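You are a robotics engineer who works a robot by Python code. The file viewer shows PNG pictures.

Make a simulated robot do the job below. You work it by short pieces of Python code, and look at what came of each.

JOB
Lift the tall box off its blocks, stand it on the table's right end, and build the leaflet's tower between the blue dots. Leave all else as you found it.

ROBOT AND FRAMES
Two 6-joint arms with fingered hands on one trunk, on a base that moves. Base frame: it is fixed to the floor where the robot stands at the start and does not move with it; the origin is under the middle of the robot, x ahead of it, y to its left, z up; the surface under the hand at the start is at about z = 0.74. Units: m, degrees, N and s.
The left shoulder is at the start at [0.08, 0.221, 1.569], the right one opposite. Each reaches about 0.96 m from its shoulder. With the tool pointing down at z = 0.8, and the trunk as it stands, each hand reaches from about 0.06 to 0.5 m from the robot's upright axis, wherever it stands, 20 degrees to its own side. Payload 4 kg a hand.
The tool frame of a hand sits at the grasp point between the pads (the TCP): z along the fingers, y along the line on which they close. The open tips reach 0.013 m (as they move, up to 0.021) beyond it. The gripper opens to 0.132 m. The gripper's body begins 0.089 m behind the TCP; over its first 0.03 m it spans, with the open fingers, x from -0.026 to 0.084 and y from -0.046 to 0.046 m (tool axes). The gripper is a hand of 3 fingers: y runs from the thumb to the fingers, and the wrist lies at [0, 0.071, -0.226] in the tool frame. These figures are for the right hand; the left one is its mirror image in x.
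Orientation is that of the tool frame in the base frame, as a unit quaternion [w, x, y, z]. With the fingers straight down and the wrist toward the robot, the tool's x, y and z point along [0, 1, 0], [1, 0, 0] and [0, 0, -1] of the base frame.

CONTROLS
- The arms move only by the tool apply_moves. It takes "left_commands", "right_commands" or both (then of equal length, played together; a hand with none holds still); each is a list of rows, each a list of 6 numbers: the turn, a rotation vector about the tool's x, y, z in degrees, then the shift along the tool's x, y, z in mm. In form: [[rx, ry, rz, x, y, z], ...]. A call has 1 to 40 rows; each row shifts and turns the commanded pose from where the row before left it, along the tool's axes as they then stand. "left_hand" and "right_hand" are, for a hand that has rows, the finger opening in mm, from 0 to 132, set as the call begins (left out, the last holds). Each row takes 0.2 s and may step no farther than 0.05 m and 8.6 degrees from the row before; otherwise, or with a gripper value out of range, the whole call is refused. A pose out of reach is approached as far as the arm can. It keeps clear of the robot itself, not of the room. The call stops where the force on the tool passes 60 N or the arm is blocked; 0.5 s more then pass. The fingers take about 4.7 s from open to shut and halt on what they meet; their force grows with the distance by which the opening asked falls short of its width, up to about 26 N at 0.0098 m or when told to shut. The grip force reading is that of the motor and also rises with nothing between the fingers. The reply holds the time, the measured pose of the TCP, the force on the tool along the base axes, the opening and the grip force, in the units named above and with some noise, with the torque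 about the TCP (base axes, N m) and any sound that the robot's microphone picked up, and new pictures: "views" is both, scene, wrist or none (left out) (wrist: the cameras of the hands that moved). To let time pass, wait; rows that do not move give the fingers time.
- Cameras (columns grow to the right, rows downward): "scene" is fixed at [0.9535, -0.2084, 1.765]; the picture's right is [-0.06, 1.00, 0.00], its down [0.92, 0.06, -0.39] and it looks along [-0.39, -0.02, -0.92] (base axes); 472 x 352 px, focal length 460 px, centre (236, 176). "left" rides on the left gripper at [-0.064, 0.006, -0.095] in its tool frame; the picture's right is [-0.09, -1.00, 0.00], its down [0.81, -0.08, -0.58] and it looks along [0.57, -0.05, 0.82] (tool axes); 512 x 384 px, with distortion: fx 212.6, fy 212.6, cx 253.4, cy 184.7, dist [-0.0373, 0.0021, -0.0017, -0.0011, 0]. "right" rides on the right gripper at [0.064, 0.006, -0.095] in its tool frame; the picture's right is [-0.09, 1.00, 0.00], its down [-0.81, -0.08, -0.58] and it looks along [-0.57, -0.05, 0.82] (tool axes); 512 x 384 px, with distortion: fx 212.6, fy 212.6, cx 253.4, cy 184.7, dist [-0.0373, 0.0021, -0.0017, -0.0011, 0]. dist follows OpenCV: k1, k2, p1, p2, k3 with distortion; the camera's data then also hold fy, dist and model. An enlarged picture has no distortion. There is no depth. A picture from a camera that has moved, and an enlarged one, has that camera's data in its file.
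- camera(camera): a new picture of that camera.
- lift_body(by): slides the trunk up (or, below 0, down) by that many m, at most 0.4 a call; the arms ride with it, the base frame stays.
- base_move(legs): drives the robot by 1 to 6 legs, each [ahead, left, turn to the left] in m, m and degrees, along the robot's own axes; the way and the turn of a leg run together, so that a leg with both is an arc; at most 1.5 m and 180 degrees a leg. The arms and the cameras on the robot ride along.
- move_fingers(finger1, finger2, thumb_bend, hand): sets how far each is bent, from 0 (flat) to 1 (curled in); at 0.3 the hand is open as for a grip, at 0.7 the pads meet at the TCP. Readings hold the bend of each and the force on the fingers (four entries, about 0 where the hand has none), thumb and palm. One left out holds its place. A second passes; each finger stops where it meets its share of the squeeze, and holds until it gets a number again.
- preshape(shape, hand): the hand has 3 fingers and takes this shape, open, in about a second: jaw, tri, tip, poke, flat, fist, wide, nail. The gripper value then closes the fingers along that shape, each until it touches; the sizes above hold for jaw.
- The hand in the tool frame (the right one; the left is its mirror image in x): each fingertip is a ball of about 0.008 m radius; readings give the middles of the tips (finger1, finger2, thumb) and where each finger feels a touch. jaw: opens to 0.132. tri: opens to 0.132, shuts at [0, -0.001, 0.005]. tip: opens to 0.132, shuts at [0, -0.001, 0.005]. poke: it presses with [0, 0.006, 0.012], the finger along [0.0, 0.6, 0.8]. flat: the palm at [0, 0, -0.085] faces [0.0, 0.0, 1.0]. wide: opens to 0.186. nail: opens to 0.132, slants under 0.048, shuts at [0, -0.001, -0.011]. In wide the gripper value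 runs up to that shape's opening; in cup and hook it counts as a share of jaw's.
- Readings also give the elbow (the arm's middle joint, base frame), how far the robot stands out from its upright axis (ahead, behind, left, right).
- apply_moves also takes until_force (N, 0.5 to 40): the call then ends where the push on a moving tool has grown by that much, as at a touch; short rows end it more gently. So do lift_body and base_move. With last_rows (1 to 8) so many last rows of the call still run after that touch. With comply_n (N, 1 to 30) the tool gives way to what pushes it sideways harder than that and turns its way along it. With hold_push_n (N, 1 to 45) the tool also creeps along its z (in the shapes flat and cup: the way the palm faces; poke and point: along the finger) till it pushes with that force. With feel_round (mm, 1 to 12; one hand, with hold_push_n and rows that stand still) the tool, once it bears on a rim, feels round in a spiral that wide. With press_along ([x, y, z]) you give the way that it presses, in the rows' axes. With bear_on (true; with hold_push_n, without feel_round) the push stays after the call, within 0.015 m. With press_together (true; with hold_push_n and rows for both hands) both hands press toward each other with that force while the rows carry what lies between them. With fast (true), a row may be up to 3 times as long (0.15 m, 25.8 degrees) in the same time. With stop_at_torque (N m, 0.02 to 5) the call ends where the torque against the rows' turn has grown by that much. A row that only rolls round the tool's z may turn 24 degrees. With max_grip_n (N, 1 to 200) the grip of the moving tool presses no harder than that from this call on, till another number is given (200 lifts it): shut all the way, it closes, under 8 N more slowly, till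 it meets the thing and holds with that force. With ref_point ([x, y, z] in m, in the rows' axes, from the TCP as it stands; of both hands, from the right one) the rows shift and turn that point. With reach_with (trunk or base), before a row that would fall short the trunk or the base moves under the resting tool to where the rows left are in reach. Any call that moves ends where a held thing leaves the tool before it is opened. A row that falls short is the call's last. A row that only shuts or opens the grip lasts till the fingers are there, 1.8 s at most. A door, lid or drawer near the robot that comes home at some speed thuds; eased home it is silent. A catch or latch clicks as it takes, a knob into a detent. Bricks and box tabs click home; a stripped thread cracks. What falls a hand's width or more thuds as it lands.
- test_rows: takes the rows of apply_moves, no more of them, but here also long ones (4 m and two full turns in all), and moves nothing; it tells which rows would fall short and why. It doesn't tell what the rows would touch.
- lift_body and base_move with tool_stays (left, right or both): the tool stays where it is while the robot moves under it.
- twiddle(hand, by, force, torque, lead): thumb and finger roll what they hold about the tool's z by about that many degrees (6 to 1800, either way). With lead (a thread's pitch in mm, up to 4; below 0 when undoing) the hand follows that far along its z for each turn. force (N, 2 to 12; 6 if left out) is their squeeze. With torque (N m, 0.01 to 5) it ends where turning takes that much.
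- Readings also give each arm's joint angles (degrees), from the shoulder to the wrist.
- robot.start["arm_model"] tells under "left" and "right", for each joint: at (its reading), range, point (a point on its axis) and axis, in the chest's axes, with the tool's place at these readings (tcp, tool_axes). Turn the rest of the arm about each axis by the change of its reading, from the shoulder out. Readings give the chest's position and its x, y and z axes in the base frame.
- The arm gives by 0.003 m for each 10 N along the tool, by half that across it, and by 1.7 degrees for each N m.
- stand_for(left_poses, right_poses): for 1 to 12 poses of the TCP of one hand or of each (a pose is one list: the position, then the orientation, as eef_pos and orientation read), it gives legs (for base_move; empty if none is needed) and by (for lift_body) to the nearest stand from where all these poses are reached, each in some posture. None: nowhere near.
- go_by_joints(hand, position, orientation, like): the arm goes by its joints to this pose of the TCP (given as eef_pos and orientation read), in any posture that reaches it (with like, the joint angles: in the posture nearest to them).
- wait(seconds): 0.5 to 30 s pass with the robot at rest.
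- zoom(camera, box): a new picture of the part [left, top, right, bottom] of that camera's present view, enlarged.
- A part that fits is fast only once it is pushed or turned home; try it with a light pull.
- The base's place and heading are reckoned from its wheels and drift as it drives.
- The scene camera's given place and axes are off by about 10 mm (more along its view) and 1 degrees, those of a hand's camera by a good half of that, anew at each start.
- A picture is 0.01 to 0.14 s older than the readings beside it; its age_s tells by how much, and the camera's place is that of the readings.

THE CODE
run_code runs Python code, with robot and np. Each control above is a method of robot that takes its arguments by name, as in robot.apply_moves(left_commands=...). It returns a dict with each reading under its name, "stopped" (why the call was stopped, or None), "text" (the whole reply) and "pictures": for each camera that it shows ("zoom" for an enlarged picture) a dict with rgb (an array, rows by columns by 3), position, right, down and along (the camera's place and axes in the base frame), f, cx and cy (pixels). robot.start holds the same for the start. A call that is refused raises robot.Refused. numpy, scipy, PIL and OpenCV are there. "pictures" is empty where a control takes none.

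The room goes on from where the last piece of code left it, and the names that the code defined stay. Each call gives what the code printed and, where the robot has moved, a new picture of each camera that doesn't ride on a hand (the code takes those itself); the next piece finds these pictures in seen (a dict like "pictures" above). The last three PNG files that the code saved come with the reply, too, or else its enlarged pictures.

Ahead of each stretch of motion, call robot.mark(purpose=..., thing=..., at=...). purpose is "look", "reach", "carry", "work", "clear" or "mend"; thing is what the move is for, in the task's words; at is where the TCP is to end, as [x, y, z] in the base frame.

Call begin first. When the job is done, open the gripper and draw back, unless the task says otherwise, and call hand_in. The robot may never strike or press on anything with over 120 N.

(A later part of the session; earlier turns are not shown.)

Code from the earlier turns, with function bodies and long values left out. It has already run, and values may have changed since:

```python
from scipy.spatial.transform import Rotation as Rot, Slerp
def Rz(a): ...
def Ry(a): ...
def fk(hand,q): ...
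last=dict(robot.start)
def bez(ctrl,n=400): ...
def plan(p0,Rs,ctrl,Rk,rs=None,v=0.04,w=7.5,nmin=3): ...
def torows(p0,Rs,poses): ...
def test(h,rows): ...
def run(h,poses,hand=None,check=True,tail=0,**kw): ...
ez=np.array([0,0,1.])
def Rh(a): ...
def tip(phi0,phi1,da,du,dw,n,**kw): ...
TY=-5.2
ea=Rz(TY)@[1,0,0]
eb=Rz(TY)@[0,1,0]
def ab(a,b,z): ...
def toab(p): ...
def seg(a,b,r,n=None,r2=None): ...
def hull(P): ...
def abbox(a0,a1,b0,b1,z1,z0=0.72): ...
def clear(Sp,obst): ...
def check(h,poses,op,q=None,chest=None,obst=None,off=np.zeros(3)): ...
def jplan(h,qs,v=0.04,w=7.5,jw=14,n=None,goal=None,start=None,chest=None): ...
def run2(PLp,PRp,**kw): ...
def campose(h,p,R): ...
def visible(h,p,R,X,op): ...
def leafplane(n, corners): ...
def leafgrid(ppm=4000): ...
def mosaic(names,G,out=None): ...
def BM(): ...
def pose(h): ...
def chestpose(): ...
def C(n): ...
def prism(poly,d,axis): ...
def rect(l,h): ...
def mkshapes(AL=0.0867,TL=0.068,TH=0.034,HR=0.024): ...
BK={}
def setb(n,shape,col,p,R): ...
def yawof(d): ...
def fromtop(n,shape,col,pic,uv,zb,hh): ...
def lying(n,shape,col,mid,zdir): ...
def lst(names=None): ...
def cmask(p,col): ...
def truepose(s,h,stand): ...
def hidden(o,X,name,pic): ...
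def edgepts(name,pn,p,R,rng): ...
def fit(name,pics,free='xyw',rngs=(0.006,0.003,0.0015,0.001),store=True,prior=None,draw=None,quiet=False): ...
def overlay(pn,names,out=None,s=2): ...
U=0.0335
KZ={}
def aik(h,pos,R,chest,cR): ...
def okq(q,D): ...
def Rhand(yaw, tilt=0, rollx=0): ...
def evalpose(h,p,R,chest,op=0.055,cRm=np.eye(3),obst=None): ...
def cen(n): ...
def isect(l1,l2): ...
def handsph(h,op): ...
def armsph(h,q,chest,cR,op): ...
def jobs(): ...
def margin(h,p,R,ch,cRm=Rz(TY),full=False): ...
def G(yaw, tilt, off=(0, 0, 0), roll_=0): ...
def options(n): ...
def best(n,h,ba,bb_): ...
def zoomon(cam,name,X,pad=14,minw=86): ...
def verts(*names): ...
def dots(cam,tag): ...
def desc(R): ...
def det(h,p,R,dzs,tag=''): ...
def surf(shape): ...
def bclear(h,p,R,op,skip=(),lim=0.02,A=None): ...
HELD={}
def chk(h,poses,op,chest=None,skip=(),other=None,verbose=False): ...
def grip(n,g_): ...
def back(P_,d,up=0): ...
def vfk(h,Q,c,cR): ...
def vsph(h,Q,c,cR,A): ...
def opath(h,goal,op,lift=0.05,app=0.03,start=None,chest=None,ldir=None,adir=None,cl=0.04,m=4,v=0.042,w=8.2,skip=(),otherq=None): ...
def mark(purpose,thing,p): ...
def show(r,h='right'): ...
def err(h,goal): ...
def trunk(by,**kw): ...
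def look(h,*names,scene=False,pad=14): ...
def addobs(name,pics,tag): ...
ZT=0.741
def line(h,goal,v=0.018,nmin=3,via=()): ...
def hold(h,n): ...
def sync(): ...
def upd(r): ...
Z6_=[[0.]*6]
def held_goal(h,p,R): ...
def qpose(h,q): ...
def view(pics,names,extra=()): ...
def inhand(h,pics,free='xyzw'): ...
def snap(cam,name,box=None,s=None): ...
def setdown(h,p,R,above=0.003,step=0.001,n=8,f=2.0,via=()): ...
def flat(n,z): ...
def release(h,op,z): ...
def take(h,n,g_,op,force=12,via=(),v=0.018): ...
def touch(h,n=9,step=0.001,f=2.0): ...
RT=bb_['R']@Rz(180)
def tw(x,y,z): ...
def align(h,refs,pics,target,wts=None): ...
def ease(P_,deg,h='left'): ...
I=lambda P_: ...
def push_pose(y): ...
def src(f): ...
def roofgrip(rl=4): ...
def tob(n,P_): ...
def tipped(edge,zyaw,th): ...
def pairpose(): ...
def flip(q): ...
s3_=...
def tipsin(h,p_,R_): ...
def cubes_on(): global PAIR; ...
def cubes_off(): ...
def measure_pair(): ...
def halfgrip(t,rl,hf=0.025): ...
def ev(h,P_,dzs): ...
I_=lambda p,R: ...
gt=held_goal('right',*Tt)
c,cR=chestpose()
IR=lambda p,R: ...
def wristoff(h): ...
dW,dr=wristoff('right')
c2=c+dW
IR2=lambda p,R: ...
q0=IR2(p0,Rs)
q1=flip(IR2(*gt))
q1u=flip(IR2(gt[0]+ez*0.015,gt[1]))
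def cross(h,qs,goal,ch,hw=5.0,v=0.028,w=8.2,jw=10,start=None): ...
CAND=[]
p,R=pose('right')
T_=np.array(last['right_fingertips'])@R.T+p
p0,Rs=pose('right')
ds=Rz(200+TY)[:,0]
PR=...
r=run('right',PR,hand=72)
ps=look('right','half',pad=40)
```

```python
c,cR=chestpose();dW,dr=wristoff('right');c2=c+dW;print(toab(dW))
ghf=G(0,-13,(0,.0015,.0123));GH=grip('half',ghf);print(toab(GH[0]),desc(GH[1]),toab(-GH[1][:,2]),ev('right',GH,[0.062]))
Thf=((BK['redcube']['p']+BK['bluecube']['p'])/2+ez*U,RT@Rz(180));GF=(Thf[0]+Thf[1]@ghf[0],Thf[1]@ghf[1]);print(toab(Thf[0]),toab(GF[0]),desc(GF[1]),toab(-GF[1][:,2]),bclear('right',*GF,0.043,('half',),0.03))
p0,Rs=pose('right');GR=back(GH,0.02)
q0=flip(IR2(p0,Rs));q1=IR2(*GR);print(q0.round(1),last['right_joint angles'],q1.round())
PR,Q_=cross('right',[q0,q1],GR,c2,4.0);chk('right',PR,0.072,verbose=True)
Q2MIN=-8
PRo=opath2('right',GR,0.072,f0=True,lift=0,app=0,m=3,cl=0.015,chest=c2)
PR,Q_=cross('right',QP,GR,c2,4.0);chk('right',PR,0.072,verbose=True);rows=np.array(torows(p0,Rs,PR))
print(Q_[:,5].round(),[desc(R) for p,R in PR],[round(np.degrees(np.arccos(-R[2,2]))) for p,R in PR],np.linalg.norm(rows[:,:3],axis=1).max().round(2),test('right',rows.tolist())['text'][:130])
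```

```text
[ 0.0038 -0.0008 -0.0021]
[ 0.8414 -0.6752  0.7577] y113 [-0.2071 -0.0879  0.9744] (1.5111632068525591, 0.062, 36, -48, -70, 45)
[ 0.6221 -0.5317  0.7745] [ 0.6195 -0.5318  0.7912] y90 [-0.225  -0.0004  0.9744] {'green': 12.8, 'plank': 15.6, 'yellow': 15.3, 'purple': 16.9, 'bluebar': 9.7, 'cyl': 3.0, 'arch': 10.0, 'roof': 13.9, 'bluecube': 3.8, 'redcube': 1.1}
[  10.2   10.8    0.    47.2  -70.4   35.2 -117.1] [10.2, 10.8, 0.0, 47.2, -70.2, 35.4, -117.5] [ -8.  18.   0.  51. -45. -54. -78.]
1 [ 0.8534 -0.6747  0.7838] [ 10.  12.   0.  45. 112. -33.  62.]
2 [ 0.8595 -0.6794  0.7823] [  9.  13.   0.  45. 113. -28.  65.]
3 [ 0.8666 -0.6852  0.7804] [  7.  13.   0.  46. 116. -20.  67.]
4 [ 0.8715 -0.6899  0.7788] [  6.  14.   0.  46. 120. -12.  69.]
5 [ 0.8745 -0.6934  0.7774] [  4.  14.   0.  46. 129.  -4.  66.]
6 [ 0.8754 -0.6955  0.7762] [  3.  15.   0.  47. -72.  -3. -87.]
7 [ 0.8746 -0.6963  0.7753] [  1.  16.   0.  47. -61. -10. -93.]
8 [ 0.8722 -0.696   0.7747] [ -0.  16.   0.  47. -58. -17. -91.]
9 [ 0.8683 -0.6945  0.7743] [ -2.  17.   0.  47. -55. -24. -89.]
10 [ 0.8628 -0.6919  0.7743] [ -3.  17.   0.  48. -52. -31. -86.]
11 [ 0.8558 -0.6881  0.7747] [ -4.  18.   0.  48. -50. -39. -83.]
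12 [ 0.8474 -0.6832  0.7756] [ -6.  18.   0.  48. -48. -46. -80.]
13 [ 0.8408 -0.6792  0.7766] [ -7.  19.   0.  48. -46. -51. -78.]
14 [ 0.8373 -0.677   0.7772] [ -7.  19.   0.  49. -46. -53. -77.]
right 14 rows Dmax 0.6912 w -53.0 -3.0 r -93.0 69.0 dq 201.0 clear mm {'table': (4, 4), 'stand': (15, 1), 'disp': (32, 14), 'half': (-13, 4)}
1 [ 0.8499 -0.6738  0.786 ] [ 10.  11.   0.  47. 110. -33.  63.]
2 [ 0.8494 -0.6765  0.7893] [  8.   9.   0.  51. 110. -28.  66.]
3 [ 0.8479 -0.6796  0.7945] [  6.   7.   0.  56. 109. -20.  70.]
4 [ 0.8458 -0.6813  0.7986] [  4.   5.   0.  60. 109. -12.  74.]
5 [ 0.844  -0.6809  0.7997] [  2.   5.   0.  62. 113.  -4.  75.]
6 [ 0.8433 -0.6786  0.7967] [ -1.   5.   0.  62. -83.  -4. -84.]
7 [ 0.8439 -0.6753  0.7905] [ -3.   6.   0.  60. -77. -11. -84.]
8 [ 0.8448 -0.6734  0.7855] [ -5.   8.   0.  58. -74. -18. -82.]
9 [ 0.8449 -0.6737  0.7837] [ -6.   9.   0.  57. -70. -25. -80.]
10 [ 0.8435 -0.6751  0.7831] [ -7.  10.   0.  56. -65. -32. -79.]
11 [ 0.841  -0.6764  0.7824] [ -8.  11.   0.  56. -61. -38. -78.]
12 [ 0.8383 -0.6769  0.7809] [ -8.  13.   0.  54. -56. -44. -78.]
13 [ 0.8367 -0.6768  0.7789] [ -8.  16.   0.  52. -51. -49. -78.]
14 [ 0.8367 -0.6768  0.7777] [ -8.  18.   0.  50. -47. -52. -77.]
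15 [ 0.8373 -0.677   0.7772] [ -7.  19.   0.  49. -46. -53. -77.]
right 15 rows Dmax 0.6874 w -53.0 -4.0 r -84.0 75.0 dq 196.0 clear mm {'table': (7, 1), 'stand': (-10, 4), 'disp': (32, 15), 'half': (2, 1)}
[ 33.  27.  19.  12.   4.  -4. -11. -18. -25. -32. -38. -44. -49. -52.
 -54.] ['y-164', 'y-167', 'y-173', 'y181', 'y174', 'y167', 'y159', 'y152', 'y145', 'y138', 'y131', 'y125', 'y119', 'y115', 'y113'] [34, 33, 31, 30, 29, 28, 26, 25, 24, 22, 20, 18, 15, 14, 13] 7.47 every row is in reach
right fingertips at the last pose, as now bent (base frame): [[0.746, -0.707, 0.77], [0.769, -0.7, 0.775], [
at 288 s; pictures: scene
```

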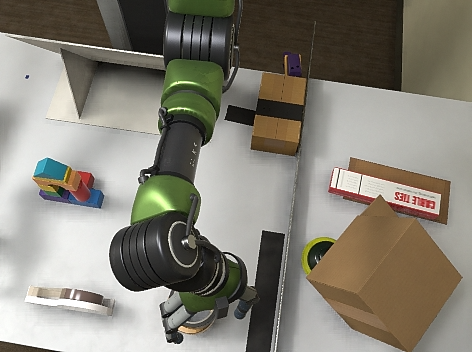

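```python
Q2MIN=13
exec(s3_.replace("lo=np.minimum(lo,np.minimum(head[0],tail[-1]))","lo=np.minimum(lo,np.minimum(head[0],tail[-1]))").replace("5*np.maximum(0,need-d)","15*np.maximum(0,need-d)"))
GR=back(GH,0.025);q1=IR2(*GR)
ini=[q0+[0,3,0,1,8,6,-4],(q0+q1)/2+[2,5,0,5,0,10,0],(q0+3*q1)/4+[0,4,0,5,0,0,0]]
PRo=opath2('right',GR,0.072,f0=True,init=ini,lift=0,app=0,m=3,cl=0.02,chest=c2)
PR,Q_=cross('right',QP,GR,c2,4.0);chk('right',PR,0.072,verbose=True);rows=np.array(torows(p0,Rs,PR))
print([bclear('right',p,R,0.072).get('half') for p,R in PR])
print(Q_[:,5].round(),[desc(R) for p,R in PR],[round(np.degrees(np.arccos(-R[2,2]))) for p,R in PR],np.linalg.norm(rows[:,:3],axis=1).max().round(2),test('right',rows.tolist())['text'][:130])
```

```text
1 [ 0.8533 -0.6745  0.7921] [ 11.  12.   0.  46. 112. -37.  61.]
2 [ 0.8602 -0.6788  0.8052] [ 12.  11.   0.  47. 113. -38.  61.]
3 [ 0.8733 -0.6857  0.824 ] [ 12.  11.   0.  49. 116. -38.  62.]
4 [ 0.8897 -0.6921  0.8404] [ 12.  12.   0.  51. 118. -35.  64.]
5 [ 0.9091 -0.6968  0.8534] [ 11.  13.   0.  52. 120. -29.  67.]
6 [ 0.9277 -0.6986  0.8616] [  9.  15.   0.  53. 123. -21.  70.]
7 [ 0.941  -0.698   0.8653] [  7.  16.   0.  53. 125. -12.  73.]
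8 [ 0.9488 -0.6965  0.8658] [  5.  17.   0.  53. 132.  -4.  70.]
9 [ 0.9513 -0.695   0.8637] [  3.  18.   0.  53. -67.  -3. -86.]
10 [ 0.948  -0.6933  0.8575] [  1.  18.   0.  53. -57. -12. -92.]
11 [ 0.9387 -0.6916  0.8481] [ -1.  19.   0.  53. -55. -20. -90.]
12 [ 0.9237 -0.6895  0.8356] [ -2.  19.   0.  53. -52. -28. -88.]
13 [ 0.9042 -0.6869  0.8214] [ -4.  19.   0.  53. -50. -35. -86.]
14 [ 0.8821 -0.6839  0.807 ] [ -5.  18.   0.  52. -48. -42. -83.]
15 [ 0.859  -0.6807  0.7937] [ -6.  18.   0.  51. -47. -48. -81.]
16 [ 0.8446 -0.6786  0.7862] [ -7.  18.   0.  51. -46. -52. -79.]
17 [ 0.8362 -0.6774  0.782 ] [ -7.  18.   0.  51. -45. -54. -78.]
right 17 rows Dmax 0.6899 w -54.0 -3.0 r -92.0 73.0 dq 199.0 clear mm {'table': (12, 1), 'stand': (11, 2), 'disp': (32, 17), 'tallbox': (21, 4), 'half': (-1, 1)}
[-0.6, 4.1, None, None, None, None, None, None, None, None, None, None, None, None, None, None, None]
[ 36.  37.  37.  35.  29.  21.  12.   4.  -4. -12. -20. -28. -36. -43.
 -49. -53. -55.] ['y-163', 'y-165', 'y-168', 'y-174', 'y179', 'y172', 'y164', 'y158', 'y153', 'y146', 'y140', 'y134', 'y129', 'y123', 'y118', 'y115', 'y113'] [36, 39, 42, 43, 44, 42, 40, 38, 36, 33, 30, 27, 23, 20, 16, 14, 13] 7.81 every row is in reach
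right fingertips at the last pose, as now bent (base frame): [[0.745, -0.707, 0.774], [0.768, -0.701, 0.78],
at 288 s; pictures: scene
```

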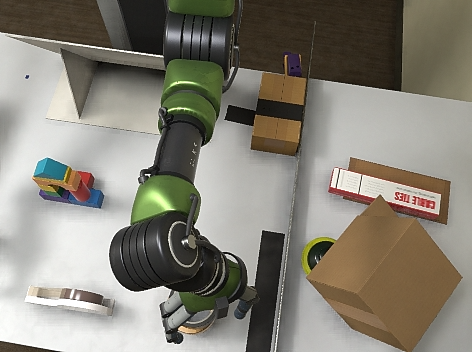

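```python
up=0.03;cu=c2+ez*up;GR=(GH[0]+ez*0.036,GH[1]);st=(p0+ez*up,Rs)
q1=aik('right',*GR,cu,cR)[0]
for bump in (0,6,10):
    PR,Q_=cross('right',[q0,(q0+q1)/2+[0,-bump*0.7,0,bump,-bump*0.8,0,bump*0.8],q1],GR,cu,4.0,start=st);chk('right',PR,0.072,chest=c+ez*up,verbose=bump==6)
print([bclear('right',p0+ez*u,Rs,0.072) for u in (0,0.005,0.01,0.02)])
```

```text
right 13 rows Dmax 0.6979 w -50.0 -3.0 r -89.0 71.0 dq 203.0 clear mm {'table': (28, 7), 'stand': (21, 1), 'disp': (30, 13), 'half': (4, 7)}
1 [ 0.8516 -0.6739  0.8131] [ 10.  12.   0.  45. 111. -33.  63.]
2 [ 0.855  -0.6771  0.8102] [  9.  12.   0.  46. 113. -28.  66.]
3 [ 0.8593 -0.6814  0.8067] [  7.  12.   0.  46. 115. -20.  70.]
4 [ 0.8628 -0.6851  0.8039] [  5.  13.   0.  47. 118. -12.  73.]
5 [ 0.8654 -0.688   0.8016] [  4.  14.   0.  47. 126.  -4.  70.]
6 [ 0.8668 -0.6902  0.7996] [  2.  14.   0.  47. -75.  -3. -82.]
7 [ 0.867  -0.6913  0.7979] [  1.  15.   0.  46. -64. -11. -87.]
8 [ 0.8657 -0.6913  0.7963] [ -1.  16.   0.  46. -60. -19. -85.]
9 [ 0.8626 -0.6899  0.7949] [ -3.  17.   0.  45. -57. -27. -82.]
10 [ 0.8576 -0.6868  0.7938] [ -4.  19.   0.  44. -54. -35. -79.]
11 [ 0.8507 -0.6821  0.7933] [ -6.  20.   0.  43. -51. -42. -76.]
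12 [ 0.8447 -0.6777  0.7934] [ -7.  21.   0.  42. -49. -48. -74.]
13 [ 0.8414 -0.6752  0.7937] [ -8.  22.   0.  41. -48. -50. -73.]
right 13 rows Dmax 0.6979 w -50.0 -3.0 r -87.0 73.0 dq 201.0 clear mm {'table': (29, 5), 'stand': (21, 1), 'disp': (30, 13), 'half': (6, 6)}
right 13 rows Dmax 0.6979 w -50.0 -4.0 r -86.0 74.0 dq 200.0 clear mm {'table': (30, 4), 'stand': (20, 1), 'disp': (30, 13), 'half': (8, 6)}
[{'half': 2.1}, {'half': 2.4}, {'half': 2.5}, {'half': 7.1}]
at 288 s; pictures: none, as the robot has not moved
```

```python
mark('reach','green half-round',GH[0])
trunk(0.04)
c,cR=chestpose();ps=look('right','half',pad=40);fit('half',ps);GH=grip('half',ghf)
dW,dr=wristoff('right');c2=c+dW;p0,Rs=pose('right');GR=(GH[0]+ez*0.045,GH[1]);q0=flip(IR2(p0,Rs));q1=IR2(*GR);bump=8
PR,Q_=cross('right',[q0,(q0+q1)/2+[0,-bump*0.7,0,bump,-bump*0.8,0,bump*0.8],q1],GR,c2,4.5);chk('right',PR,0.072)
assert min(bclear('right',p,R,0.072).get('half',99) for p,R in PR)>10
run('right',PR,hand=66);err('right',GR)
ps=look('right','half',pad=40);fit('half',ps);view(ps,['half']);GH=grip('half',ghf);print(toab(GH[0]-pose('right')[0]))
c,cR=chestpose();p0,Rs=pose('right');chk('right',[(p0-ez*0.033,Rs),GH],0.066,chest=c-ez*0.033,verbose=True)
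```

```text
left t 289.7 stop None ab [ 0.9064 -0.1569  1.0853] F [-0.2, 0.0, -0.3] op 0.0809 ff [0.0, 0.0, 0.1, 0.1, 0.1, 0.0] q [4.0, 29.0, 0.0, 79.0, -35.0, -105.0, -72.0] chest z 1.5473 {}
right t 289.7 stop None ab [ 0.8497 -0.6711  0.8236] F [0.1, 0.1, -0.1] op 0.0712 ff [0.0, 0.0, 0.0, 0.0, 0.1, 0.1] q [10.0, 11.0, 0.0, 47.0, -70.0, 35.0, -118.0] chest z 1.5473 {}
half ab [ 0.8441 -0.6741  0.741 ] xyaw 113.3 z [0. 0. 1.] moved mm [0.4 0.2 0. ] n [53] res mm 0.04
right 13 rows Dmax 0.6989 w -50.0 -4.0 r -86.0 72.0 dq 203.0 clear mm {'stand': (32, 1), 'disp': (30, 13), 'half': (16, 6)}
Traceback (most recent call last):
  File "code153", line 7, in <module>
    run('right',PR,hand=66);err('right',GR)
    ~~~^^^^^^^^^^^^^^^^^^^^
  File "code9", line 10, in run
    r=upd(robot.apply_moves(**a,**kw));print(len(rows),'rows');show(r,h);return r
          ~~~~~~~~~~~~~~~~~^^^^^^^^^^
Refused: row 6 steps farther than a row can; nothing moved
at 290 s; pictures: scene, 528_zoom.png
```

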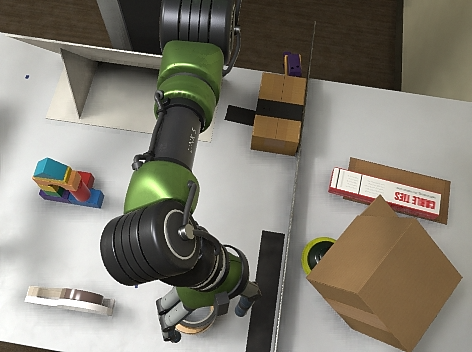

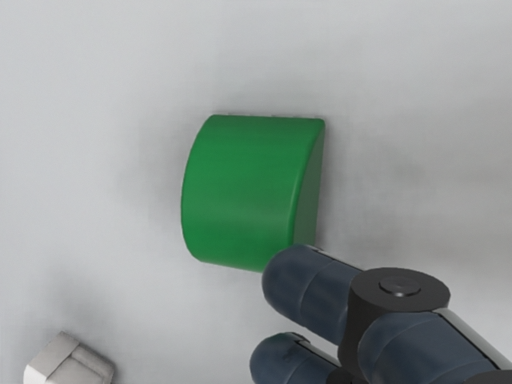

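```python
PR,Q_=cross('right',[q0,(q0+q1)/2+[0,-bump*0.7,0,bump,-bump*0.8,0,bump*0.8],q1],GR,c2,4.0);chk('right',PR,0.072)
rows=np.array(torows(*pose('right'),PR));print(np.linalg.norm(rows[:,:3],axis=1).max())
run('right',PR,hand=66);err('right',GR)
ps=look('right','half',pad=40);fit('half',ps);view(ps,['half']);GH=grip('half',ghf);print(toab(GH[0]-pose('right')[0]))
c,cR=chestpose();p0,Rs=pose('right');chk('right',[(p0-ez*0.033,Rs),GH],0.066,chest=c-ez*0.033,verbose=True)
```

```text
right 13 rows Dmax 0.6989 w -50.0 -4.0 r -86.0 72.0 dq 207.0 clear mm {'stand': (32, 1), 'disp': (30, 13), 'half': (16, 6)}
8.147497164844683
13 rows
right t 292.7 stop None ab [ 0.8409 -0.6758  0.805 ] F [-0.2, 0.5, 0.2] op 0.0651 ff [0.0, 0.0, 0.1, 0.1, 0.0, 0.1] q [-8.0, 20.0, 0.0, 44.0, -48.0, -51.0, -74.0] chest z 1.5473 {}
  err mm [-0.9 -0.7  2.3] deg [-0.3 -0.2  0.2]
half ab [ 0.8439 -0.6726  0.741 ] xyaw 113.1 z [0. 0. 1.] moved mm [-0.2  1.5  0. ] n [84] res mm 0.06
[ 0.0006  0.0016 -0.0476]
1 [ 0.841  -0.6752  0.7723] [ -8.  21.   0.  42. -48. -50. -73.]
2 [ 0.8416 -0.6736  0.7577] [ -8.  25.   0.  34. -51. -47. -68.]
right 2 rows Dmax 0.7081 w -50.0 -47.0 r -73.0 -68.0 dq 9.0 clear mm {'table': (1, 2), 'disp': (29, 2), 'half': (10, 2)}
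at 293 s; pictures: scene, t.png
```

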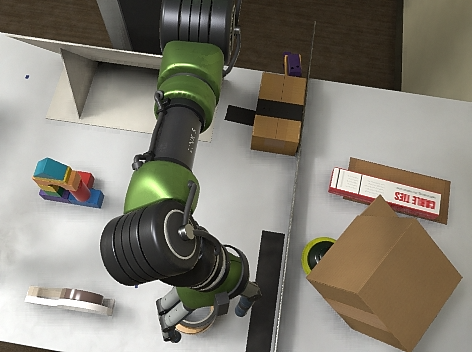

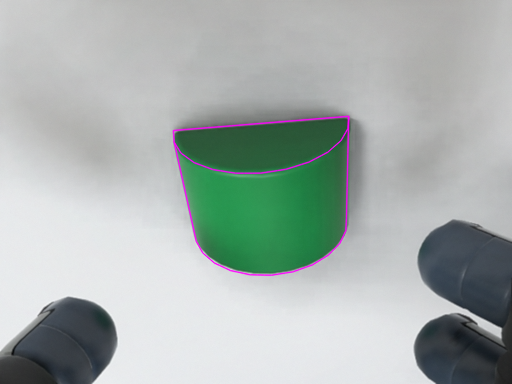

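```python
trunk(-0.033)
ps=look('right','half',pad=40);fit('half',ps);GH=grip('half',ghf)
run('right',line('right',GH,v=0.008),hand=58);err('right',GH)
ps=look('right','half',pad=40);fit('half',ps);p_,R_=fit('half',ps,'xyzw',store=False);view(ps,['half'])
print(tipsin('right',BK['half']['p'],BK['half']['R']));print(tipsin('right',p_,R_))
```

```text
left t 293.7 stop None ab [ 0.9059 -0.1569  1.0523] F [0.3, 1.1, -0.4] op 0.0809 ff [0.1, 0.0, 0.0, 0.0, 0.1, 0.0] q [4.0, 29.0, 0.0, 80.0, -35.0, -106.0, -73.0] chest z 1.5139 {}
right t 293.7 stop None ab [ 0.8409 -0.6751  0.7705] F [-0.6, 0.4, 0.2] op 0.0651 ff [0.0, 0.0, 0.1, 0.0, 0.0, 0.0] q [-8.0, 20.0, 0.0, 44.0, -48.0, -51.0, -74.0] chest z 1.5139 {}
half ab [ 0.844  -0.6727  0.741 ] xyaw 113.1 z [0. 0. 1.] moved mm [ 0.1 -0.1  0. ] n [83] res mm 0.12
4 rows
right t 295.1 stop None ab [ 0.8424 -0.6738  0.757 ] F [-0.1, 0.0, 2.2] op 0.0574 ff [1.5, 0.0, 0.1, 0.0, 0.1, 0.0] q [-8.0, 23.0, 0.0, 37.0, -50.0, -48.0, -70.0] chest z 1.5128 {}
  err mm [ 0.7 -0.2 -0.7] deg [ 0.1  0.3 -0.2]
half ab [ 0.8441 -0.673   0.741 ] xyaw 113.4 z [0. 0. 1.] moved mm [ 0.2 -0.3  0. ] n [78] res mm 0.22
half ab [ 0.8455 -0.6729  0.7397] xyaw 113.1 z [0. 0. 1.] moved mm [ 1.3  0.1 -1.3] n [85] res mm 0.1
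[[ 36.4  13.5   7.9]
 [ 35.4  -9.9  13.3]
 [-38.5   2.   11.9]]
[[ 36.7  14.9   9.3]
 [ 35.9  -8.4  14.7]
 [-38.1   3.1  13.2]]
at 295 s; pictures: scene, t.png
```

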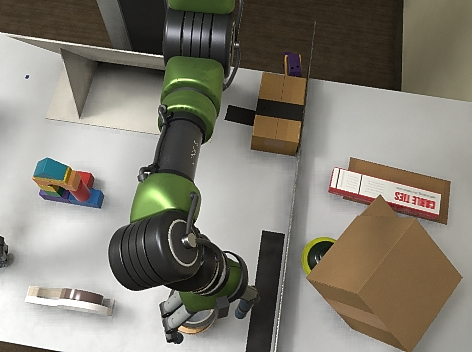

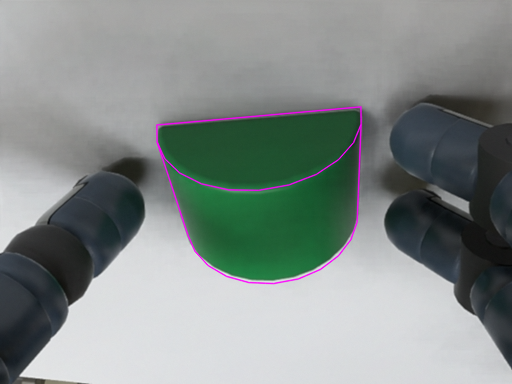

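```python
p0,Rs=pose('right');rows=torows(p0,Rs,[(p0+ez*0.0016-BK['half']['R'][:,1]*0.0008+BK['half']['R'][:,0]*0.0007,Rs)])+[[0.]*6]*1
r=upd(robot.apply_moves(right_commands=rows+Z6_[:1],right_hand=0,max_grip_n=5));show(r,'right');print(r.get('right_touch'))
ps=look('right','half',pad=40);fit('half',ps);p_,R_=fit('half',ps,'xyzuvw',store=False);view(ps,['half']);hold('right','half')
print(tipsin('right',BK['half']['p'],BK['half']['R']));print(tipsin('right',p_,R_))
GF=held_goal('right',*Thf);print(toab(GF[0]),desc(GF[1]),bclear('right',*GF,0.043,('half',),0.03))
for dz in (-0.012,0,0.01,0.02):print(dz,ev('right',GF,[dz]),ev('right',(GF[0]+ez*0.012-ea*0.012,GF[1]),[dz]))
```

```text
right t 296.3 stop None ab [ 0.841  -0.6737  0.7595] F [-0.1, -0.7, 1.9] op 0.0389 ff [1.3, 1.1, 0.1, 0.0, 2.4, 0.0] q [-8.0, 23.0, 0.0, 38.0, -50.0, -49.0, -70.0] chest z 1.5127 {'right_mean force': [-0.03, 0.03, 0.39]}
[[0.0118, 0.0229, 0.0068], [-0.0106, 0.0201, 0.0094], [0.0016, -0.022, 0.0079]]
half ab [ 0.8441 -0.672   0.741 ] xyaw 113.2 z [0. 0. 1.] moved mm [-0.1  1.1  0. ] n [59] res mm 0.1
half ab [ 0.8457 -0.6715  0.7397] xyaw 115.2 z [-0.017 -0.058  0.998] moved mm [ 1.6  0.4 -1.3] n [61] res mm 0.05
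[[ 28.4  13.1  10.4]
 [ 26.4  -8.9  15.9]
 [-28.6   2.7  14.4]]
[[ 29.7  13.3  10.9]
 [ 27.1  -8.8  15.7]
 [-27.4   4.7  17.2]]
[ 0.6188 -0.5318  0.7924] y90 {'green': 13.7, 'plank': 15.8, 'yellow': 16.1, 'purple': 18.1, 'bluebar': 11.2, 'cyl': 3.7, 'arch': 10.0, 'roof': 14.1, 'bluecube': 4.9, 'redcube': 2.6}
-0.012 (0.4564847694152702, -0.012, 57, -84, -33, 14) (0.7575762064490892, -0.012, 63, -87, -34, 23)
0 (0.4564847694152702, 0, 61, -86, -35, 14) (0.667099059519828, 0, 67, -89, -35, 20)
0.01 (0.4564847694152702, 0.01, 64, -88, -36, 14) (0.6142902762436465, 0.01, 69, -91, -36, 18)
0.02 (0.4564847694152702, 0.02, 67, -89, -37, 14) (0.5657625220028969, 0.02, 72, -92, -38, 17)
at 296 s; pictures: scene, t.png
```

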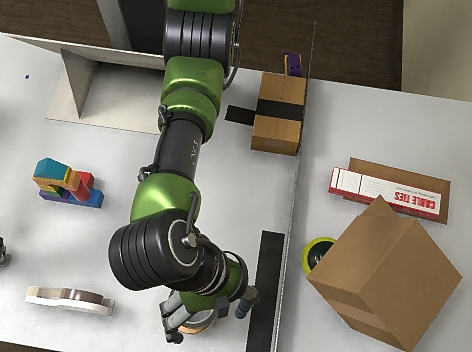

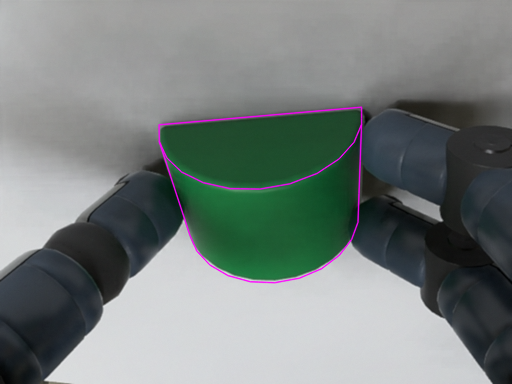

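```python
c,cR=chestpose();p0,Rs=pose('right');up=0.06
gh=(GF[0]+ez*0.015-ea*0.012,GF[1])
def carrypath(p0,Rs,v=0.03):
    return plan(p0,Rs,[ab(0.76,-0.70,0.82),ab(0.62,-0.70,0.82),ab(0.592,-0.655,0.815),ab(0.600,-0.59,0.81),gh[0]],[gh[1],gh[1]],rs=[0,0.6,1],v=v)
chk('right',carrypath(p0+ez*up,Rs),0.04,chest=c+ez*up,verbose=True)
chk('right',carrypath(p0+ez*up,Rs,0.008),0.04,chest=c+ez*up)
```

```text
1 [ 0.8317 -0.6763  0.819 ] [ -7.  22.   0.  39. -49. -50. -71.]
2 [ 0.8127 -0.6817  0.8193] [ -7.  17.   0.  46. -48. -52. -72.]
3 [ 0.7839 -0.6884  0.8195] [ -7.  12.   0.  54. -46. -56. -72.]
4 [ 0.7547 -0.6932  0.8197] [ -8.   7.   0.  61. -46. -59. -71.]
5 [ 0.7252 -0.6961  0.8198] [ -8.   2.   0.  66. -45. -63. -69.]
6 [ 0.6956 -0.6967  0.8197] [ -9.  -2.   0.  71. -45. -66. -66.]
7 [ 0.6661 -0.6949  0.8194] [-11.  -6.   0.  75. -44. -69. -63.]
8 [ 0.637  -0.6894  0.8188] [-14.  -9.   0.  78. -44. -72. -59.]
9 [ 0.611  -0.6759  0.8174] [-18. -12.   0.  80. -43. -76. -54.]
10 [ 0.5991 -0.6495  0.8149] [-24. -12.   0.  80. -41. -80. -49.]
11 [ 0.598  -0.6201  0.8125] [-30. -10.   0.  78. -40. -83. -45.]
12 [ 0.6002 -0.5906  0.8105] [-35.  -7.   0.  75. -38. -86. -41.]
13 [ 0.6034 -0.5612  0.8088] [-39.  -4.   0.  71. -37. -88. -38.]
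14 [ 0.6057 -0.5416  0.8079] [-41.  -1.   0.  68. -36. -89. -36.]
15 [ 0.6068 -0.5318  0.8074] [-42.  -0.   0.  67. -36. -89. -35.]
right 15 rows Dmax 0.7008 w -89.0 -50.0 r -72.0 -35.0 dq 8.0 clear mm {'stand': (11, 10), 'held-bluecube': (15, 15), 'held-green': (15, 15), 'held-yellow': (15, 15), 'held-redcube': (15, 15), 'cyl': (16, 15), 'redcube': (19, 15), 'arch': (19, 15), 'bluecube': (20, 15), 'held-cyl': (18, 15)}
right 51 rows Dmax 0.705 w -89.0 -48.0 r -72.0 -35.0 dq 3.0 clear mm {'stand': (11, 35), 'held-bluecube': (15, 49), 'green': (18, 45), 'yellow': (19, 45), 'held-green': (15, 51), 'held-yellow': (15, 50), 'held-redcube': (15, 49), 'cyl': (16, 51), 'redcube': (19, 51), 'arch': (19, 51), 'held-cyl': (18, 51), 'bluecube': (20, 51)}
at 296 s; pictures: none, as the robot has not moved
```

```python
def carrypath(p0,Rs,v=0.03,dl=7):
    Rm=Rot.from_rotvec(eb*np.radians(dl)).as_matrix()@gh[1]
    return plan(p0,Rs,[ab(0.76,-0.69,0.812),ab(0.62,-0.695,0.806),ab(0.592,-0.655,0.806),ab(0.600,-0.59,0.807),gh[0]],[Rm,gh[1]],rs=[0,0.66,1],v=v)
for dl in (4,7,10):chk('right',carrypath(p0+ez*up,Rs,0.01,dl),0.04,chest=c+ez*up)
mark('carry','green half-round',GF[0])
trunk(up);sync()
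ps=look('right','half',pad=40);fit('half',ps,'xyzw',store=False);view(ps,['half']);print(last.get('right_touch'))
```

```text
right 40 rows Dmax 0.7049 w -89.0 -48.0 r -71.0 -35.0 dq 3.0 clear mm {'stand': (18, 32), 'held-bluecube': (14, 33), 'green': (18, 35), 'yellow': (19, 35), 'held-green': (15, 40), 'held-yellow': (15, 40), 'held-redcube': (15, 38), 'redcube': (19, 40), 'cyl': (16, 40), 'arch': (19, 40), 'bluecube': (20, 40), 'held-cyl': (18, 40)}
right 40 rows Dmax 0.705 w -89.0 -48.0 r -72.0 -35.0 dq 3.0 clear mm {'stand': (24, 33), 'held-bluecube': (14, 33), 'green': (19, 35), 'yellow': (19, 35), 'held-green': (15, 40), 'held-yellow': (15, 40), 'held-redcube': (15, 39), 'redcube': (19, 40), 'cyl': (16, 40), 'arch': (19, 40), 'bluecube': (20, 40), 'held-cyl': (18, 40)}
right 40 rows Dmax 0.705 w -89.0 -48.0 r -72.0 -35.0 dq 3.0 clear mm {'stand': (27, 38), 'held-bluecube': (14, 33), 'green': (19, 35), 'yellow': (19, 35), 'held-green': (15, 40), 'held-yellow': (15, 40), 'held-redcube': (15, 39), 'redcube': (19, 40), 'cyl': (16, 40), 'arch': (19, 40), 'bluecube': (20, 40), 'held-cyl': (18, 40)}
left t 297.4 stop the held thing left the tool; the commanded pose is now the measured o ab [ 0.9064 -0.1549  1.0794] F [0.1, 0.2, 0.1] op 0.0809 ff [0.0, 0.1, 0.0, 0.0, 0.1, 0.0] q [4.0, 29.0, 0.0, 79.0, -35.0, -105.0, -72.0] chest z 1.5418 {}
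right t 297.4 stop the held thing left the tool; the commanded pose is now the measured o ab [ 0.8418 -0.6735  0.7859] F [0.2, 0.2, 1.3] op 0.0198 ff [0.0, 0.0, 0.0, 0.0, 0.0, 0.0] q [-8.0, 23.0, 0.0, 37.0, -50.0, -48.0, -70.0] chest z 1.5418 {}
half ab [ 0.8457 -0.6721  0.7681] xyaw 113.2 z [-0.001  0.001  1.   ] moved mm [0. 0. 0.] n [0] res mm 0.0
[[0.0118, 0.0229, 0.0068], [-0.0106, 0.0201, 0.0094], [0.0016, -0.022, 0.0079]]
at 298 s; pictures: scene, t.png
```

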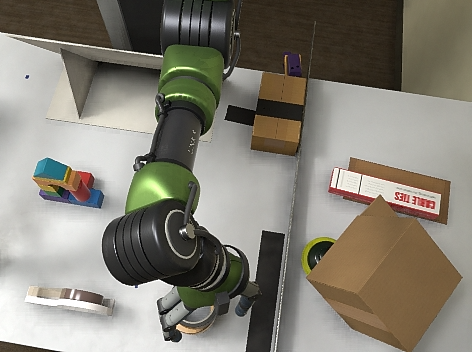

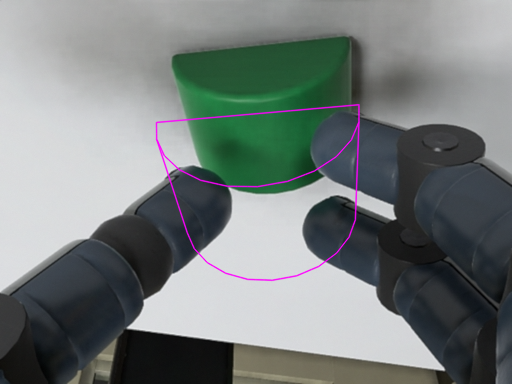

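```python
del HELD['right'];setb('half','half','green',ab(0.8441,-0.672,ZT),Rz(TY+113.2))
ps=look('right','half',pad=40);fit('half',ps);view(ps,['half'])
def lowgrip(t):
    b=BK['half'];T0=np.array([[0.012,0.031,0.005],[-0.012,0.031,0.005],[0,-0.032,0.004]])
    from scipy.optimize import brentq
    def Rr(rl):return b['R']@Ry(rl)@G(0,t)[1]
    rl=brentq(lambda x:(T0@Rr(x).T)[:2,2].min()-(T0@Rr(x).T)[2,2],-10,10);R=Rr(rl);T_=T0@R.T
    mid=(T_[:2].mean(0)+T_[2])/2
    return b['p']+b['R'][:,1]*0.001-mid*[1,1,0]+ez*(0.008-T_[2,2]),R
for t in (0,-3,-6,-10):
    P_=lowgrip(t);T0=np.array([[0.012,0.031,0.005],[-0.012,0.031,0.005],[0,-0.032,0.004]]);print(t,((T0@P_[1].T+P_[0]-BK['half']['p'])@BK['half']['R']*1000).round(1).tolist())
    print('   ',[ev('right',P_,[dz])[1:] for dz in (0.07,0.08,0.09,0.1,0.11)])
    g=tob('half',P_)
    for lean in (10,12,14):
        Rt=Rot.from_rotvec(-eb*np.radians(lean+t)).as_matrix();e_=Thf[0]-ea*U/2;pt=e_+Rt@(ea*U/2);Pf=(pt+Rt@Thf[1]@g[0],Rt@Thf[1]@g[1])
        print('      ',lean,toab(-Pf[1][:,2]).round(2),bclear('right',*Pf,0.045,('half',),0.016),ev('right',Pf,[0.0])[1:])
```

```text
half ab [ 0.8438 -0.6716  0.741 ] xyaw 114.2 z [0. 0. 1.] moved mm [-0.3  0.4  0. ] n [53] res mm 0.06
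0 [[31.5, 13.0, 8.0], [31.5, -11.0, 8.0], [-31.5, 1.0, 8.0]]
    [(), (), (0.09, 22, -56, -79, 29), (0.1, 31, -60, -83, 29), (0.11, 37, -62, -86, 29)]
       10 [-0.17 -0.02  0.98] {'green': 13.9, 'plank': 12.2, 'yellow': 15.2, 'bluebar': 9.0, 'cyl': 4.1, 'arch': 8.9, 'roof': 7.2, 'bluecube': 1.7, 'redcube': 0.5} (0.0, 60, -86, -38, 13)
       12 [-0.21 -0.02  0.98] {'green': 14.2, 'plank': 15.6, 'bluebar': 9.9, 'cyl': 4.5, 'arch': 10.8, 'roof': 12.6, 'bluecube': 2.2, 'redcube': 0.6} (0.0, 61, -85, -36, 14)
       14 [-0.24 -0.02  0.97] {'green': 14.6, 'bluebar': 10.9, 'cyl': 5.0, 'arch': 12.8, 'bluecube': 2.7, 'redcube': 0.7} (0.0, 62, -85, -33, 15)
-3 [[31.5, 13.0, 8.0], [31.5, -11.0, 9.3], [-31.5, 1.0, 8.0]]
    [(), (0.08, 24, -53, -77, 35), (0.09, 32, -57, -81, 35), (0.1, 38, -59, -84, 35), (0.11, 42, -61, -87, 35)]
       10 [-0.17 -0.03  0.98] {'green': 13.4, 'plank': 11.6, 'yellow': 14.8, 'bluebar': 8.6, 'cyl': 3.6, 'arch': 8.3, 'roof': 6.5, 'bluecube': 1.0, 'redcube': 0.4} (0.0, 60, -85, -38, 13)
       12 [-0.21 -0.03  0.98] {'green': 13.7, 'plank': 15.0, 'yellow': 15.8, 'bluebar': 9.5, 'cyl': 4.0, 'arch': 10.2, 'roof': 11.8, 'bluecube': 1.5, 'redcube': 0.5} (0.0, 61, -85, -36, 14)
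       14 [-0.24 -0.03  0.97] {'green': 14.0, 'bluebar': 10.5, 'cyl': 4.5, 'arch': 12.2, 'bluecube': 2.0, 'redcube': 0.6} (0.0, 62, -84, -34, 14)
-6 [[31.5, 12.9, 8.0], [31.5, -11.0, 10.5], [-31.5, 1.1, 8.0]]
    [(0.07, 25, -50, -75, 40), (0.08, 33, -53, -79, 40), (0.09, 38, -56, -82, 40), (0.1, 43, -58, -85, 40), (0.11, 47, -60, -87, 29)]
       10 [-0.17 -0.04  0.98] {'green': 12.9, 'plank': 11.0, 'yellow': 14.4, 'purple': 15.4, 'bluebar': 8.1, 'cyl': 3.1, 'arch': 7.7, 'roof': 5.8, 'bluecube': 0.2, 'redcube': 0.3} (0.0, 60, -85, -38, 12)
       12 [-0.21 -0.04  0.98] {'green': 13.2, 'plank': 14.4, 'yellow': 15.4, 'purple': 15.9, 'bluebar': 9.1, 'cyl': 3.5, 'arch': 9.6, 'roof': 11.1, 'bluecube': 0.7, 'redcube': 0.4} (0.0, 61, -84, -36, 13)
       14 [-0.24 -0.04  0.97] {'green': 13.5, 'bluebar': 10.1, 'cyl': 4.0, 'arch': 11.6, 'bluecube': 1.2, 'redcube': 0.5} (0.0, 62, -84, -34, 14)
-10 [[31.6, 12.7, 8.0], [31.4, -10.9, 12.2], [-31.5, 1.1, 8.0]]
    [(0.07, 34, -49, -77, 44), (0.08, 40, -52, -80, 44), (0.09, 44, -54, -82, 42), (0.1, 48, -56, -84, 33), (0.11, 52, -58, -86, 20)]
       10 [-0.17 -0.05  0.98] {'green': 12.3, 'plank': 10.2, 'yellow': 14.1, 'purple': 14.6, 'bluebar': 7.5, 'cyl': 2.4, 'arch': 6.7, 'roof': 5.0, 'bluecube': -0.8, 'redcube': -0.0} (0.0, 61, -84, -38, 11)
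       12 [-0.21 -0.05  0.98] {'green': 12.6, 'plank': 13.6, 'yellow': 15.0, 'purple': 15.0, 'bluebar': 8.5, 'cyl': 2.8, 'arch': 8.6, 'roof': 10.3, 'bluecube': -0.3, 'redcube': 0.1} (0.0, 62, -84, -36, 13)
       14 [-0.24 -0.05  0.97] {'green': 12.9, 'yellow': 16.0, 'purple': 15.4, 'bluebar': 9.5, 'cyl': 3.3, 'arch': 10.6, 'roof': 15.6, 'bluecube': 0.2, 'redcube': 0.3} (0.0, 63, -83, -34, 13)
at 298 s; pictures: t.png
```

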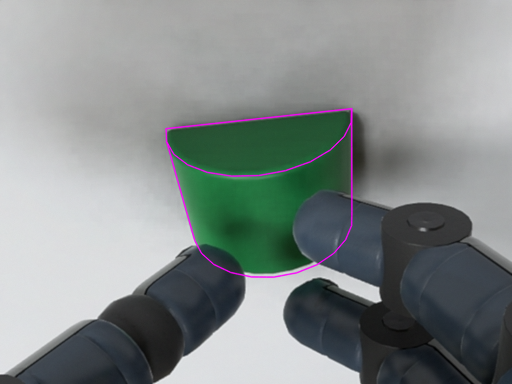

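```python
GH=lowgrip(-5);mark('mend','green half-round',GH[0])
GR=(GH[0]+ez*0.061,GH[1]);PR=line('right',GR,v=0.007,nmin=6);chk('right',PR,0.06);run('right',PR,hand=59,max_grip_n=6)
c,cR=chestpose();p0,Rs=pose('right');chk('right',[(p0-ez*0.054,Rs),GH],0.059,chest=c-ez*0.054,verbose=True)
assert last['right_opening']>0.056 and p0[2]-0.054>GH[0][2]+0.003
trunk(-0.054)
ps=look('right','half',pad=40);fit('half',ps);GH=lowgrip(-5);view(ps,['half']);print(toab(GH[0]-pose('right')[0]));print(tipsin('right',BK['half']['p'],BK['half']['R']))
```

```text
right 7 rows Dmax 0.7083 w -57.0 -48.0 r -82.0 -69.0 dq 3.0 clear mm {'table': (32, 1), 'disp': (28, 6)}
7 rows
right t 299.7 stop None ab [ 0.8421 -0.6723  0.814 ] F [-0.7, 0.5, -0.1] op 0.0584 ff [0.1, 0.0, 0.1, 0.0, 0.0, 0.0] q [-8.0, 24.0, 0.0, 44.0, -43.0, -59.0, -84.0] chest z 1.5366 {}
1 [ 0.8421 -0.6723  0.76  ] [ -8.  25.   0.  41. -43. -58. -83.]
2 [ 0.8424 -0.6718  0.754 ] [ -8.  26.   0.  38. -44. -56. -82.]
right 2 rows Dmax 0.703 w -58.0 -56.0 r -83.0 -82.0 dq 3.0 clear mm {'table': (-1, 2), 'disp': (28, 2), 'half': (6, 2)}
left t 301.1 stop None ab [ 0.9053 -0.1553  1.0258] F [-0.1, 0.5, 0.0] op 0.0809 ff [0.0, 0.0, 0.0, 0.0, 0.1, 0.1] q [4.0, 29.0, 0.0, 80.0, -35.0, -106.0, -73.0] chest z 1.4819 {}
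right t 301.1 stop None ab [ 0.8419 -0.6721  0.761 ] F [-0.6, 0.0, 0.2] op 0.0584 ff [0.0, 0.0, 0.0, 0.1, 0.0, 0.1] q [-8.0, 24.0, 0.0, 44.0, -42.0, -59.0, -84.0] chest z 1.4819 {}
half ab [ 0.8435 -0.6717  0.741 ] xyaw 114.7 z [0. 0. 1.] moved mm [-0.2 -0.1  0. ] n [72] res mm 0.18
[-0.0001  0.     -0.0076]
[[ 37.7  12.   14.7]
 [ 37.1 -11.   17.3]
 [-37.3   1.3  15.7]]
at 301 s; pictures: scene, t.png
```

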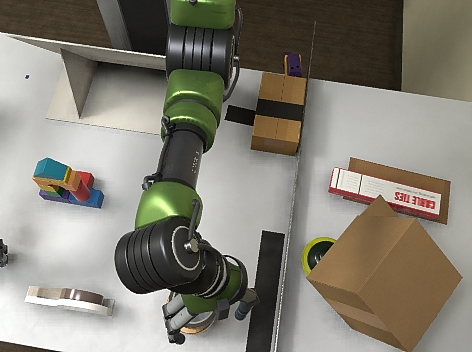

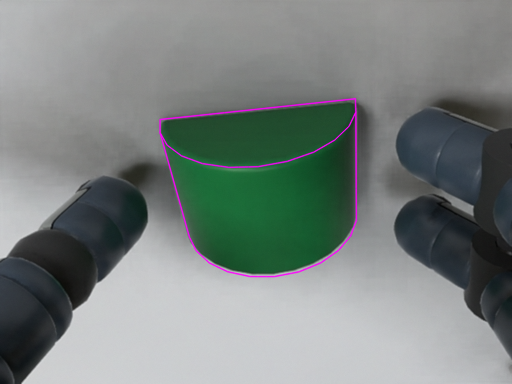

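```python
p0,Rs=pose('right');sl=Slerp([0,1],Rot.from_matrix([Rs,GH[1]]))
zs=[0.002,0.004,0.0055,0.0063,0.007,0.0077,0.0084,0.0091,0.0098,0.0105]
r=run('right',[(p0-ez*z,sl(min(1,(i+1)/3)).as_matrix()) for i,z in enumerate(zs)],until_force=2.5);print(r.get('right_touch'));print(tipsin('right',BK['half']['p'],BK['half']['R']))
```

```text
10 rows
right t 302.9 stop stopped in row 7 (right hand): the force on the tool changed by as muc ab [ 0.8416 -0.6713  0.7564] F [0.9, -0.7, 0.6] op 0.0584 ff [0.0, 0.0, 0.1, 0.0, 0.8, 0.0] q [-8.0, 24.0, 0.0, 42.0, -43.0, -58.0, -84.0] chest z 1.4819 {}
[None, None, [0.0045, -0.042, 0.0138]]
[[ 38.5  12.6   9.8]
 [ 38.2 -10.3  12.3]
 [-36.4   1.2  10.3]]
at 303 s; pictures: scene
```

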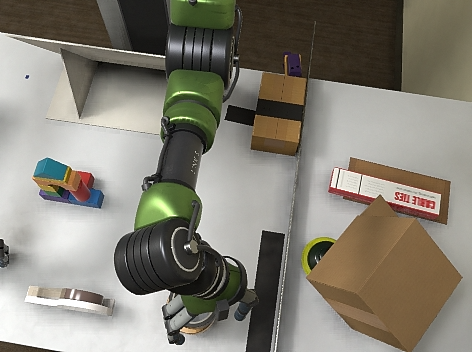

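```python
r=upd(robot.apply_moves(right_commands=[[0.8,0,0,0,-0.7,0.5]]+[[0.]*6]*2,right_hand=0,max_grip_n=6,hold_push_n=2.5));show(r,'right');print(r.get('right_touch'))
ps=look('right','half',pad=40);fit('half',ps);view(ps,['half']);hold('right','half')
print(tipsin('right',BK['half']['p'],BK['half']['R']))
```

```text
right t 304.2 stop None ab [ 0.843  -0.672   0.7553] F [0.6, -1.0, 2.0] op 0.0402 ff [2.7, 1.6, 0.0, 0.0, 5.2, 0.1] q [-8.0, 25.0, 0.0, 41.0, -43.0, -57.0, -83.0] chest z 1.4819 {'right_mean force': [0.55, -0.18, 1.82]}
[[0.012, 0.0215, 0.0073], [-0.0106, 0.0204, 0.0066], [0.0004, -0.0247, 0.0073]]
half ab [ 0.845  -0.6723  0.741 ] xyaw 114.4 z [0. 0. 1.] moved mm [ 1.5 -0.6  0. ] n [60] res mm 0.11
[[ 28.7  13.4   9.4]
 [ 27.9 -10.4  11.2]
 [-28.9   1.3   9.7]]
at 304 s; pictures: scene, t.png
```

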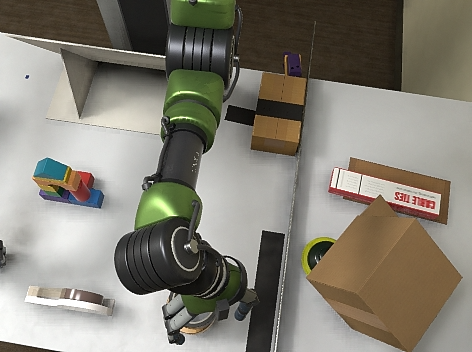

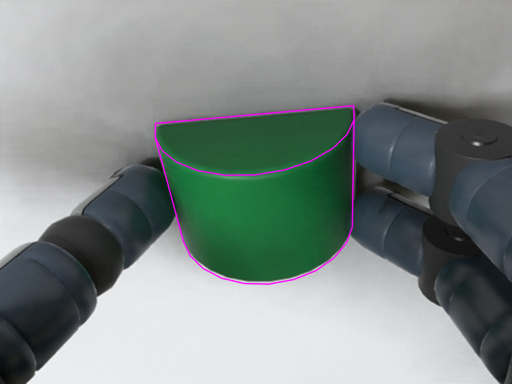

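```python
mark('carry','green half-round',GF[0])
p0,Rs=pose('right');r=run('right',[(p0+ez*z,Rs) for z in (0.001,0.003,0.0055,0.008)]);print(r.get('right_touch'));sync()
def intool():
    ps=look('right','half',pad=40);p_,R_=fit('half',ps,'xyzw',store=False,quiet=True);p,R=pose('right');print('in tool',(R.T@(p_-p)*1000).round(2));return ps
print((HELD['right'][1]*1000).round(2));ps=intool()
r=upd(robot.wait(seconds=1.5));show(r,'right');print(r.get('right_touch'));ps2=intool();view(ps+ps2,['half'])
```

```text
4 rows
right t 305.5 stop None ab [ 0.8422 -0.6725  0.7631] F [-0.2, -0.3, 0.5] op 0.0395 ff [2.9, 2.0, 0.1, 0.0, 5.0, 0.1] q [-8.0, 24.0, 0.0, 44.0, -42.0, -59.0, -85.0] chest z 1.4819 {}
[[0.0119, 0.0216, 0.0069], [-0.0106, 0.0208, 0.0064], [0.0001, -0.0233, 0.0069]]
[-0.33 -1.14 14.75]
in tool [-0.31 -0.39 15.43]
right t 307.0 stop None ab [ 0.8421 -0.6725  0.7631] F [-0.2, 0.1, -0.6] op 0.0395 ff [2.9, 2.1, 0.0, 0.0, 5.0, 0.1] q [-8.0, 24.0, 0.0, 44.0, -42.0, -59.0, -85.0] chest z 1.4819 {'right_mean force': [0.06, -0.05, -0.22]}
[[0.012, 0.0215, 0.0071], [-0.0109, 0.0207, 0.0072], [-0.0005, -0.0231, 0.0075]]
in tool [-0.32 -0.37 15.44]
at 307 s; pictures: scene, t.png
```

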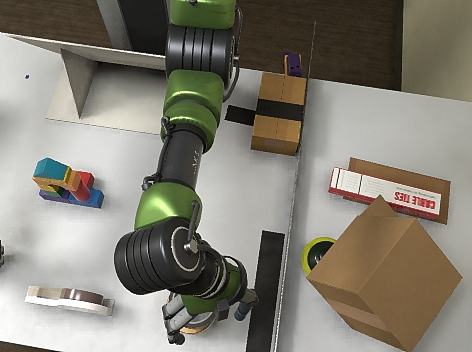

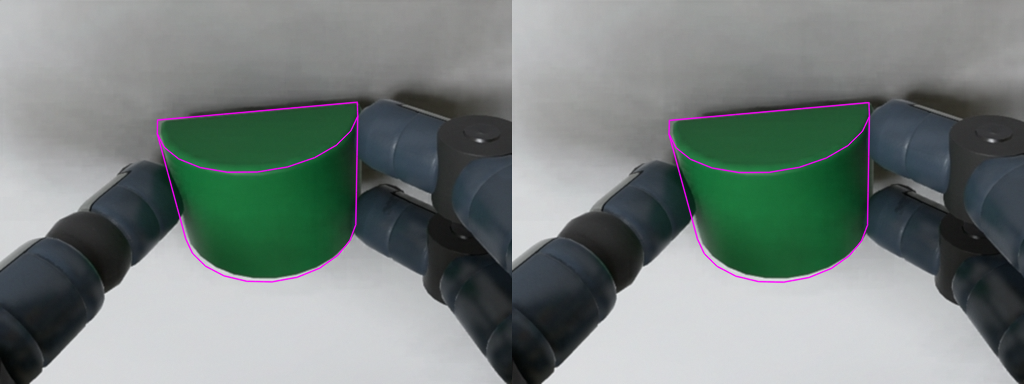

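```python
fit('half',ps2,'xyzw');hold('right','half')
c,cR=chestpose();p0,Rs=pose('right');up=0.08
Rt=Rot.from_rotvec(-eb*np.radians(7)).as_matrix();e_=Thf[0]-ea*(U/2-0.0005);Tht=(e_+Rt@(ea*U/2),Rt@Thf[1])
GF=held_goal('right',*Tht);print(toab(GF[0]),desc(GF[1]),toab(-GF[1][:,2]))
gh=(GF[0]+ez*0.015-ea*0.010,GF[1])
def carrypath(p0,Rs,v=0.025,dl=7):
    Rm=Rot.from_rotvec(eb*np.radians(dl)).as_matrix()@gh[1]
    return plan(p0,Rs,[ab(0.76,-0.69,0.818),ab(0.62,-0.695,0.805),ab(0.593,-0.655,0.805),ab(0.602,-0.59,0.806),gh[0]],[Rm,gh[1]],rs=[0,0.66,1],v=v)
chk('right',carrypath(p0+ez*up,Rs,0.01),0.042,chest=c+ez*up);chk('right',[GF],0.042,chest=c+ez*up);chk('right',[GF],0.058,chest=c+ez*up)
```

```text
half ab [ 0.8437 -0.6716  0.7484] xyaw 115.0 z [ 0.001 -0.001  1.   ] moved mm [-0.3  0.7 -0.7] n [60] res mm 0.06
[ 0.6189 -0.5317  0.7916] y90 [-0.2066 -0.0235  0.9781]
right 41 rows Dmax 0.6939 w -90.0 -59.0 r -85.0 -37.0 dq 2.0 clear mm {'stand': (26, 33), 'disp': (33, 1), 'green': (17, 36), 'held-bluecube': (16, 35), 'yellow': (17, 36), 'held-green': (12, 41), 'held-yellow': (14, 41), 'arch': (17, 41), 'bluecube': (18, 40), 'redcube': (18, 40), 'held-redcube': (16, 38), 'cyl': (14, 41), 'held-cyl': (16, 41)}
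right 1 rows Dmax 0.6465 w -87.0 -87.0 r -36.0 -36.0 dq 0 clear mm {'stand': (18, 1), 'green': (14, 1), 'plank': (14, 1), 'yellow': (16, 1), 'purple': (17, 1), 'bluebar': (11, 1), 'cyl': (4, 1), 'arch': (9, 1), 'roof': (12, 1), 'bluecube': (4, 1), 'redcube': (2, 1), 'held-green': (2, 1), 'held-yellow': (12, 1), 'held-purple': (5, 1), 'held-bluebar': (5, 1), 'held-cyl': (7, 1), 'held-bluecube': (0, 1), 'held-redcube': (0, 1), 'held-table': (33, 1)}
right 1 rows Dmax 0.6465 w -87.0 -87.0 r -36.0 -36.0 dq 0 clear mm {'stand': (18, 1), 'green': (14, 1), 'plank': (14, 1), 'yellow': (16, 1), 'purple': (17, 1), 'bluebar': (11, 1), 'cyl': (4, 1), 'arch': (10, 1), 'roof': (12, 1), 'bluecube': (4, 1), 'redcube': (3, 1), 'held-green': (2, 1), 'held-yellow': (12, 1), 'held-purple': (5, 1), 'held-bluebar': (5, 1), 'held-cyl': (7, 1), 'held-bluecube': (0, 1), 'held-redcube': (0, 1), 'held-table': (33, 1)}
at 307 s; pictures: none, as the robot has not moved
```

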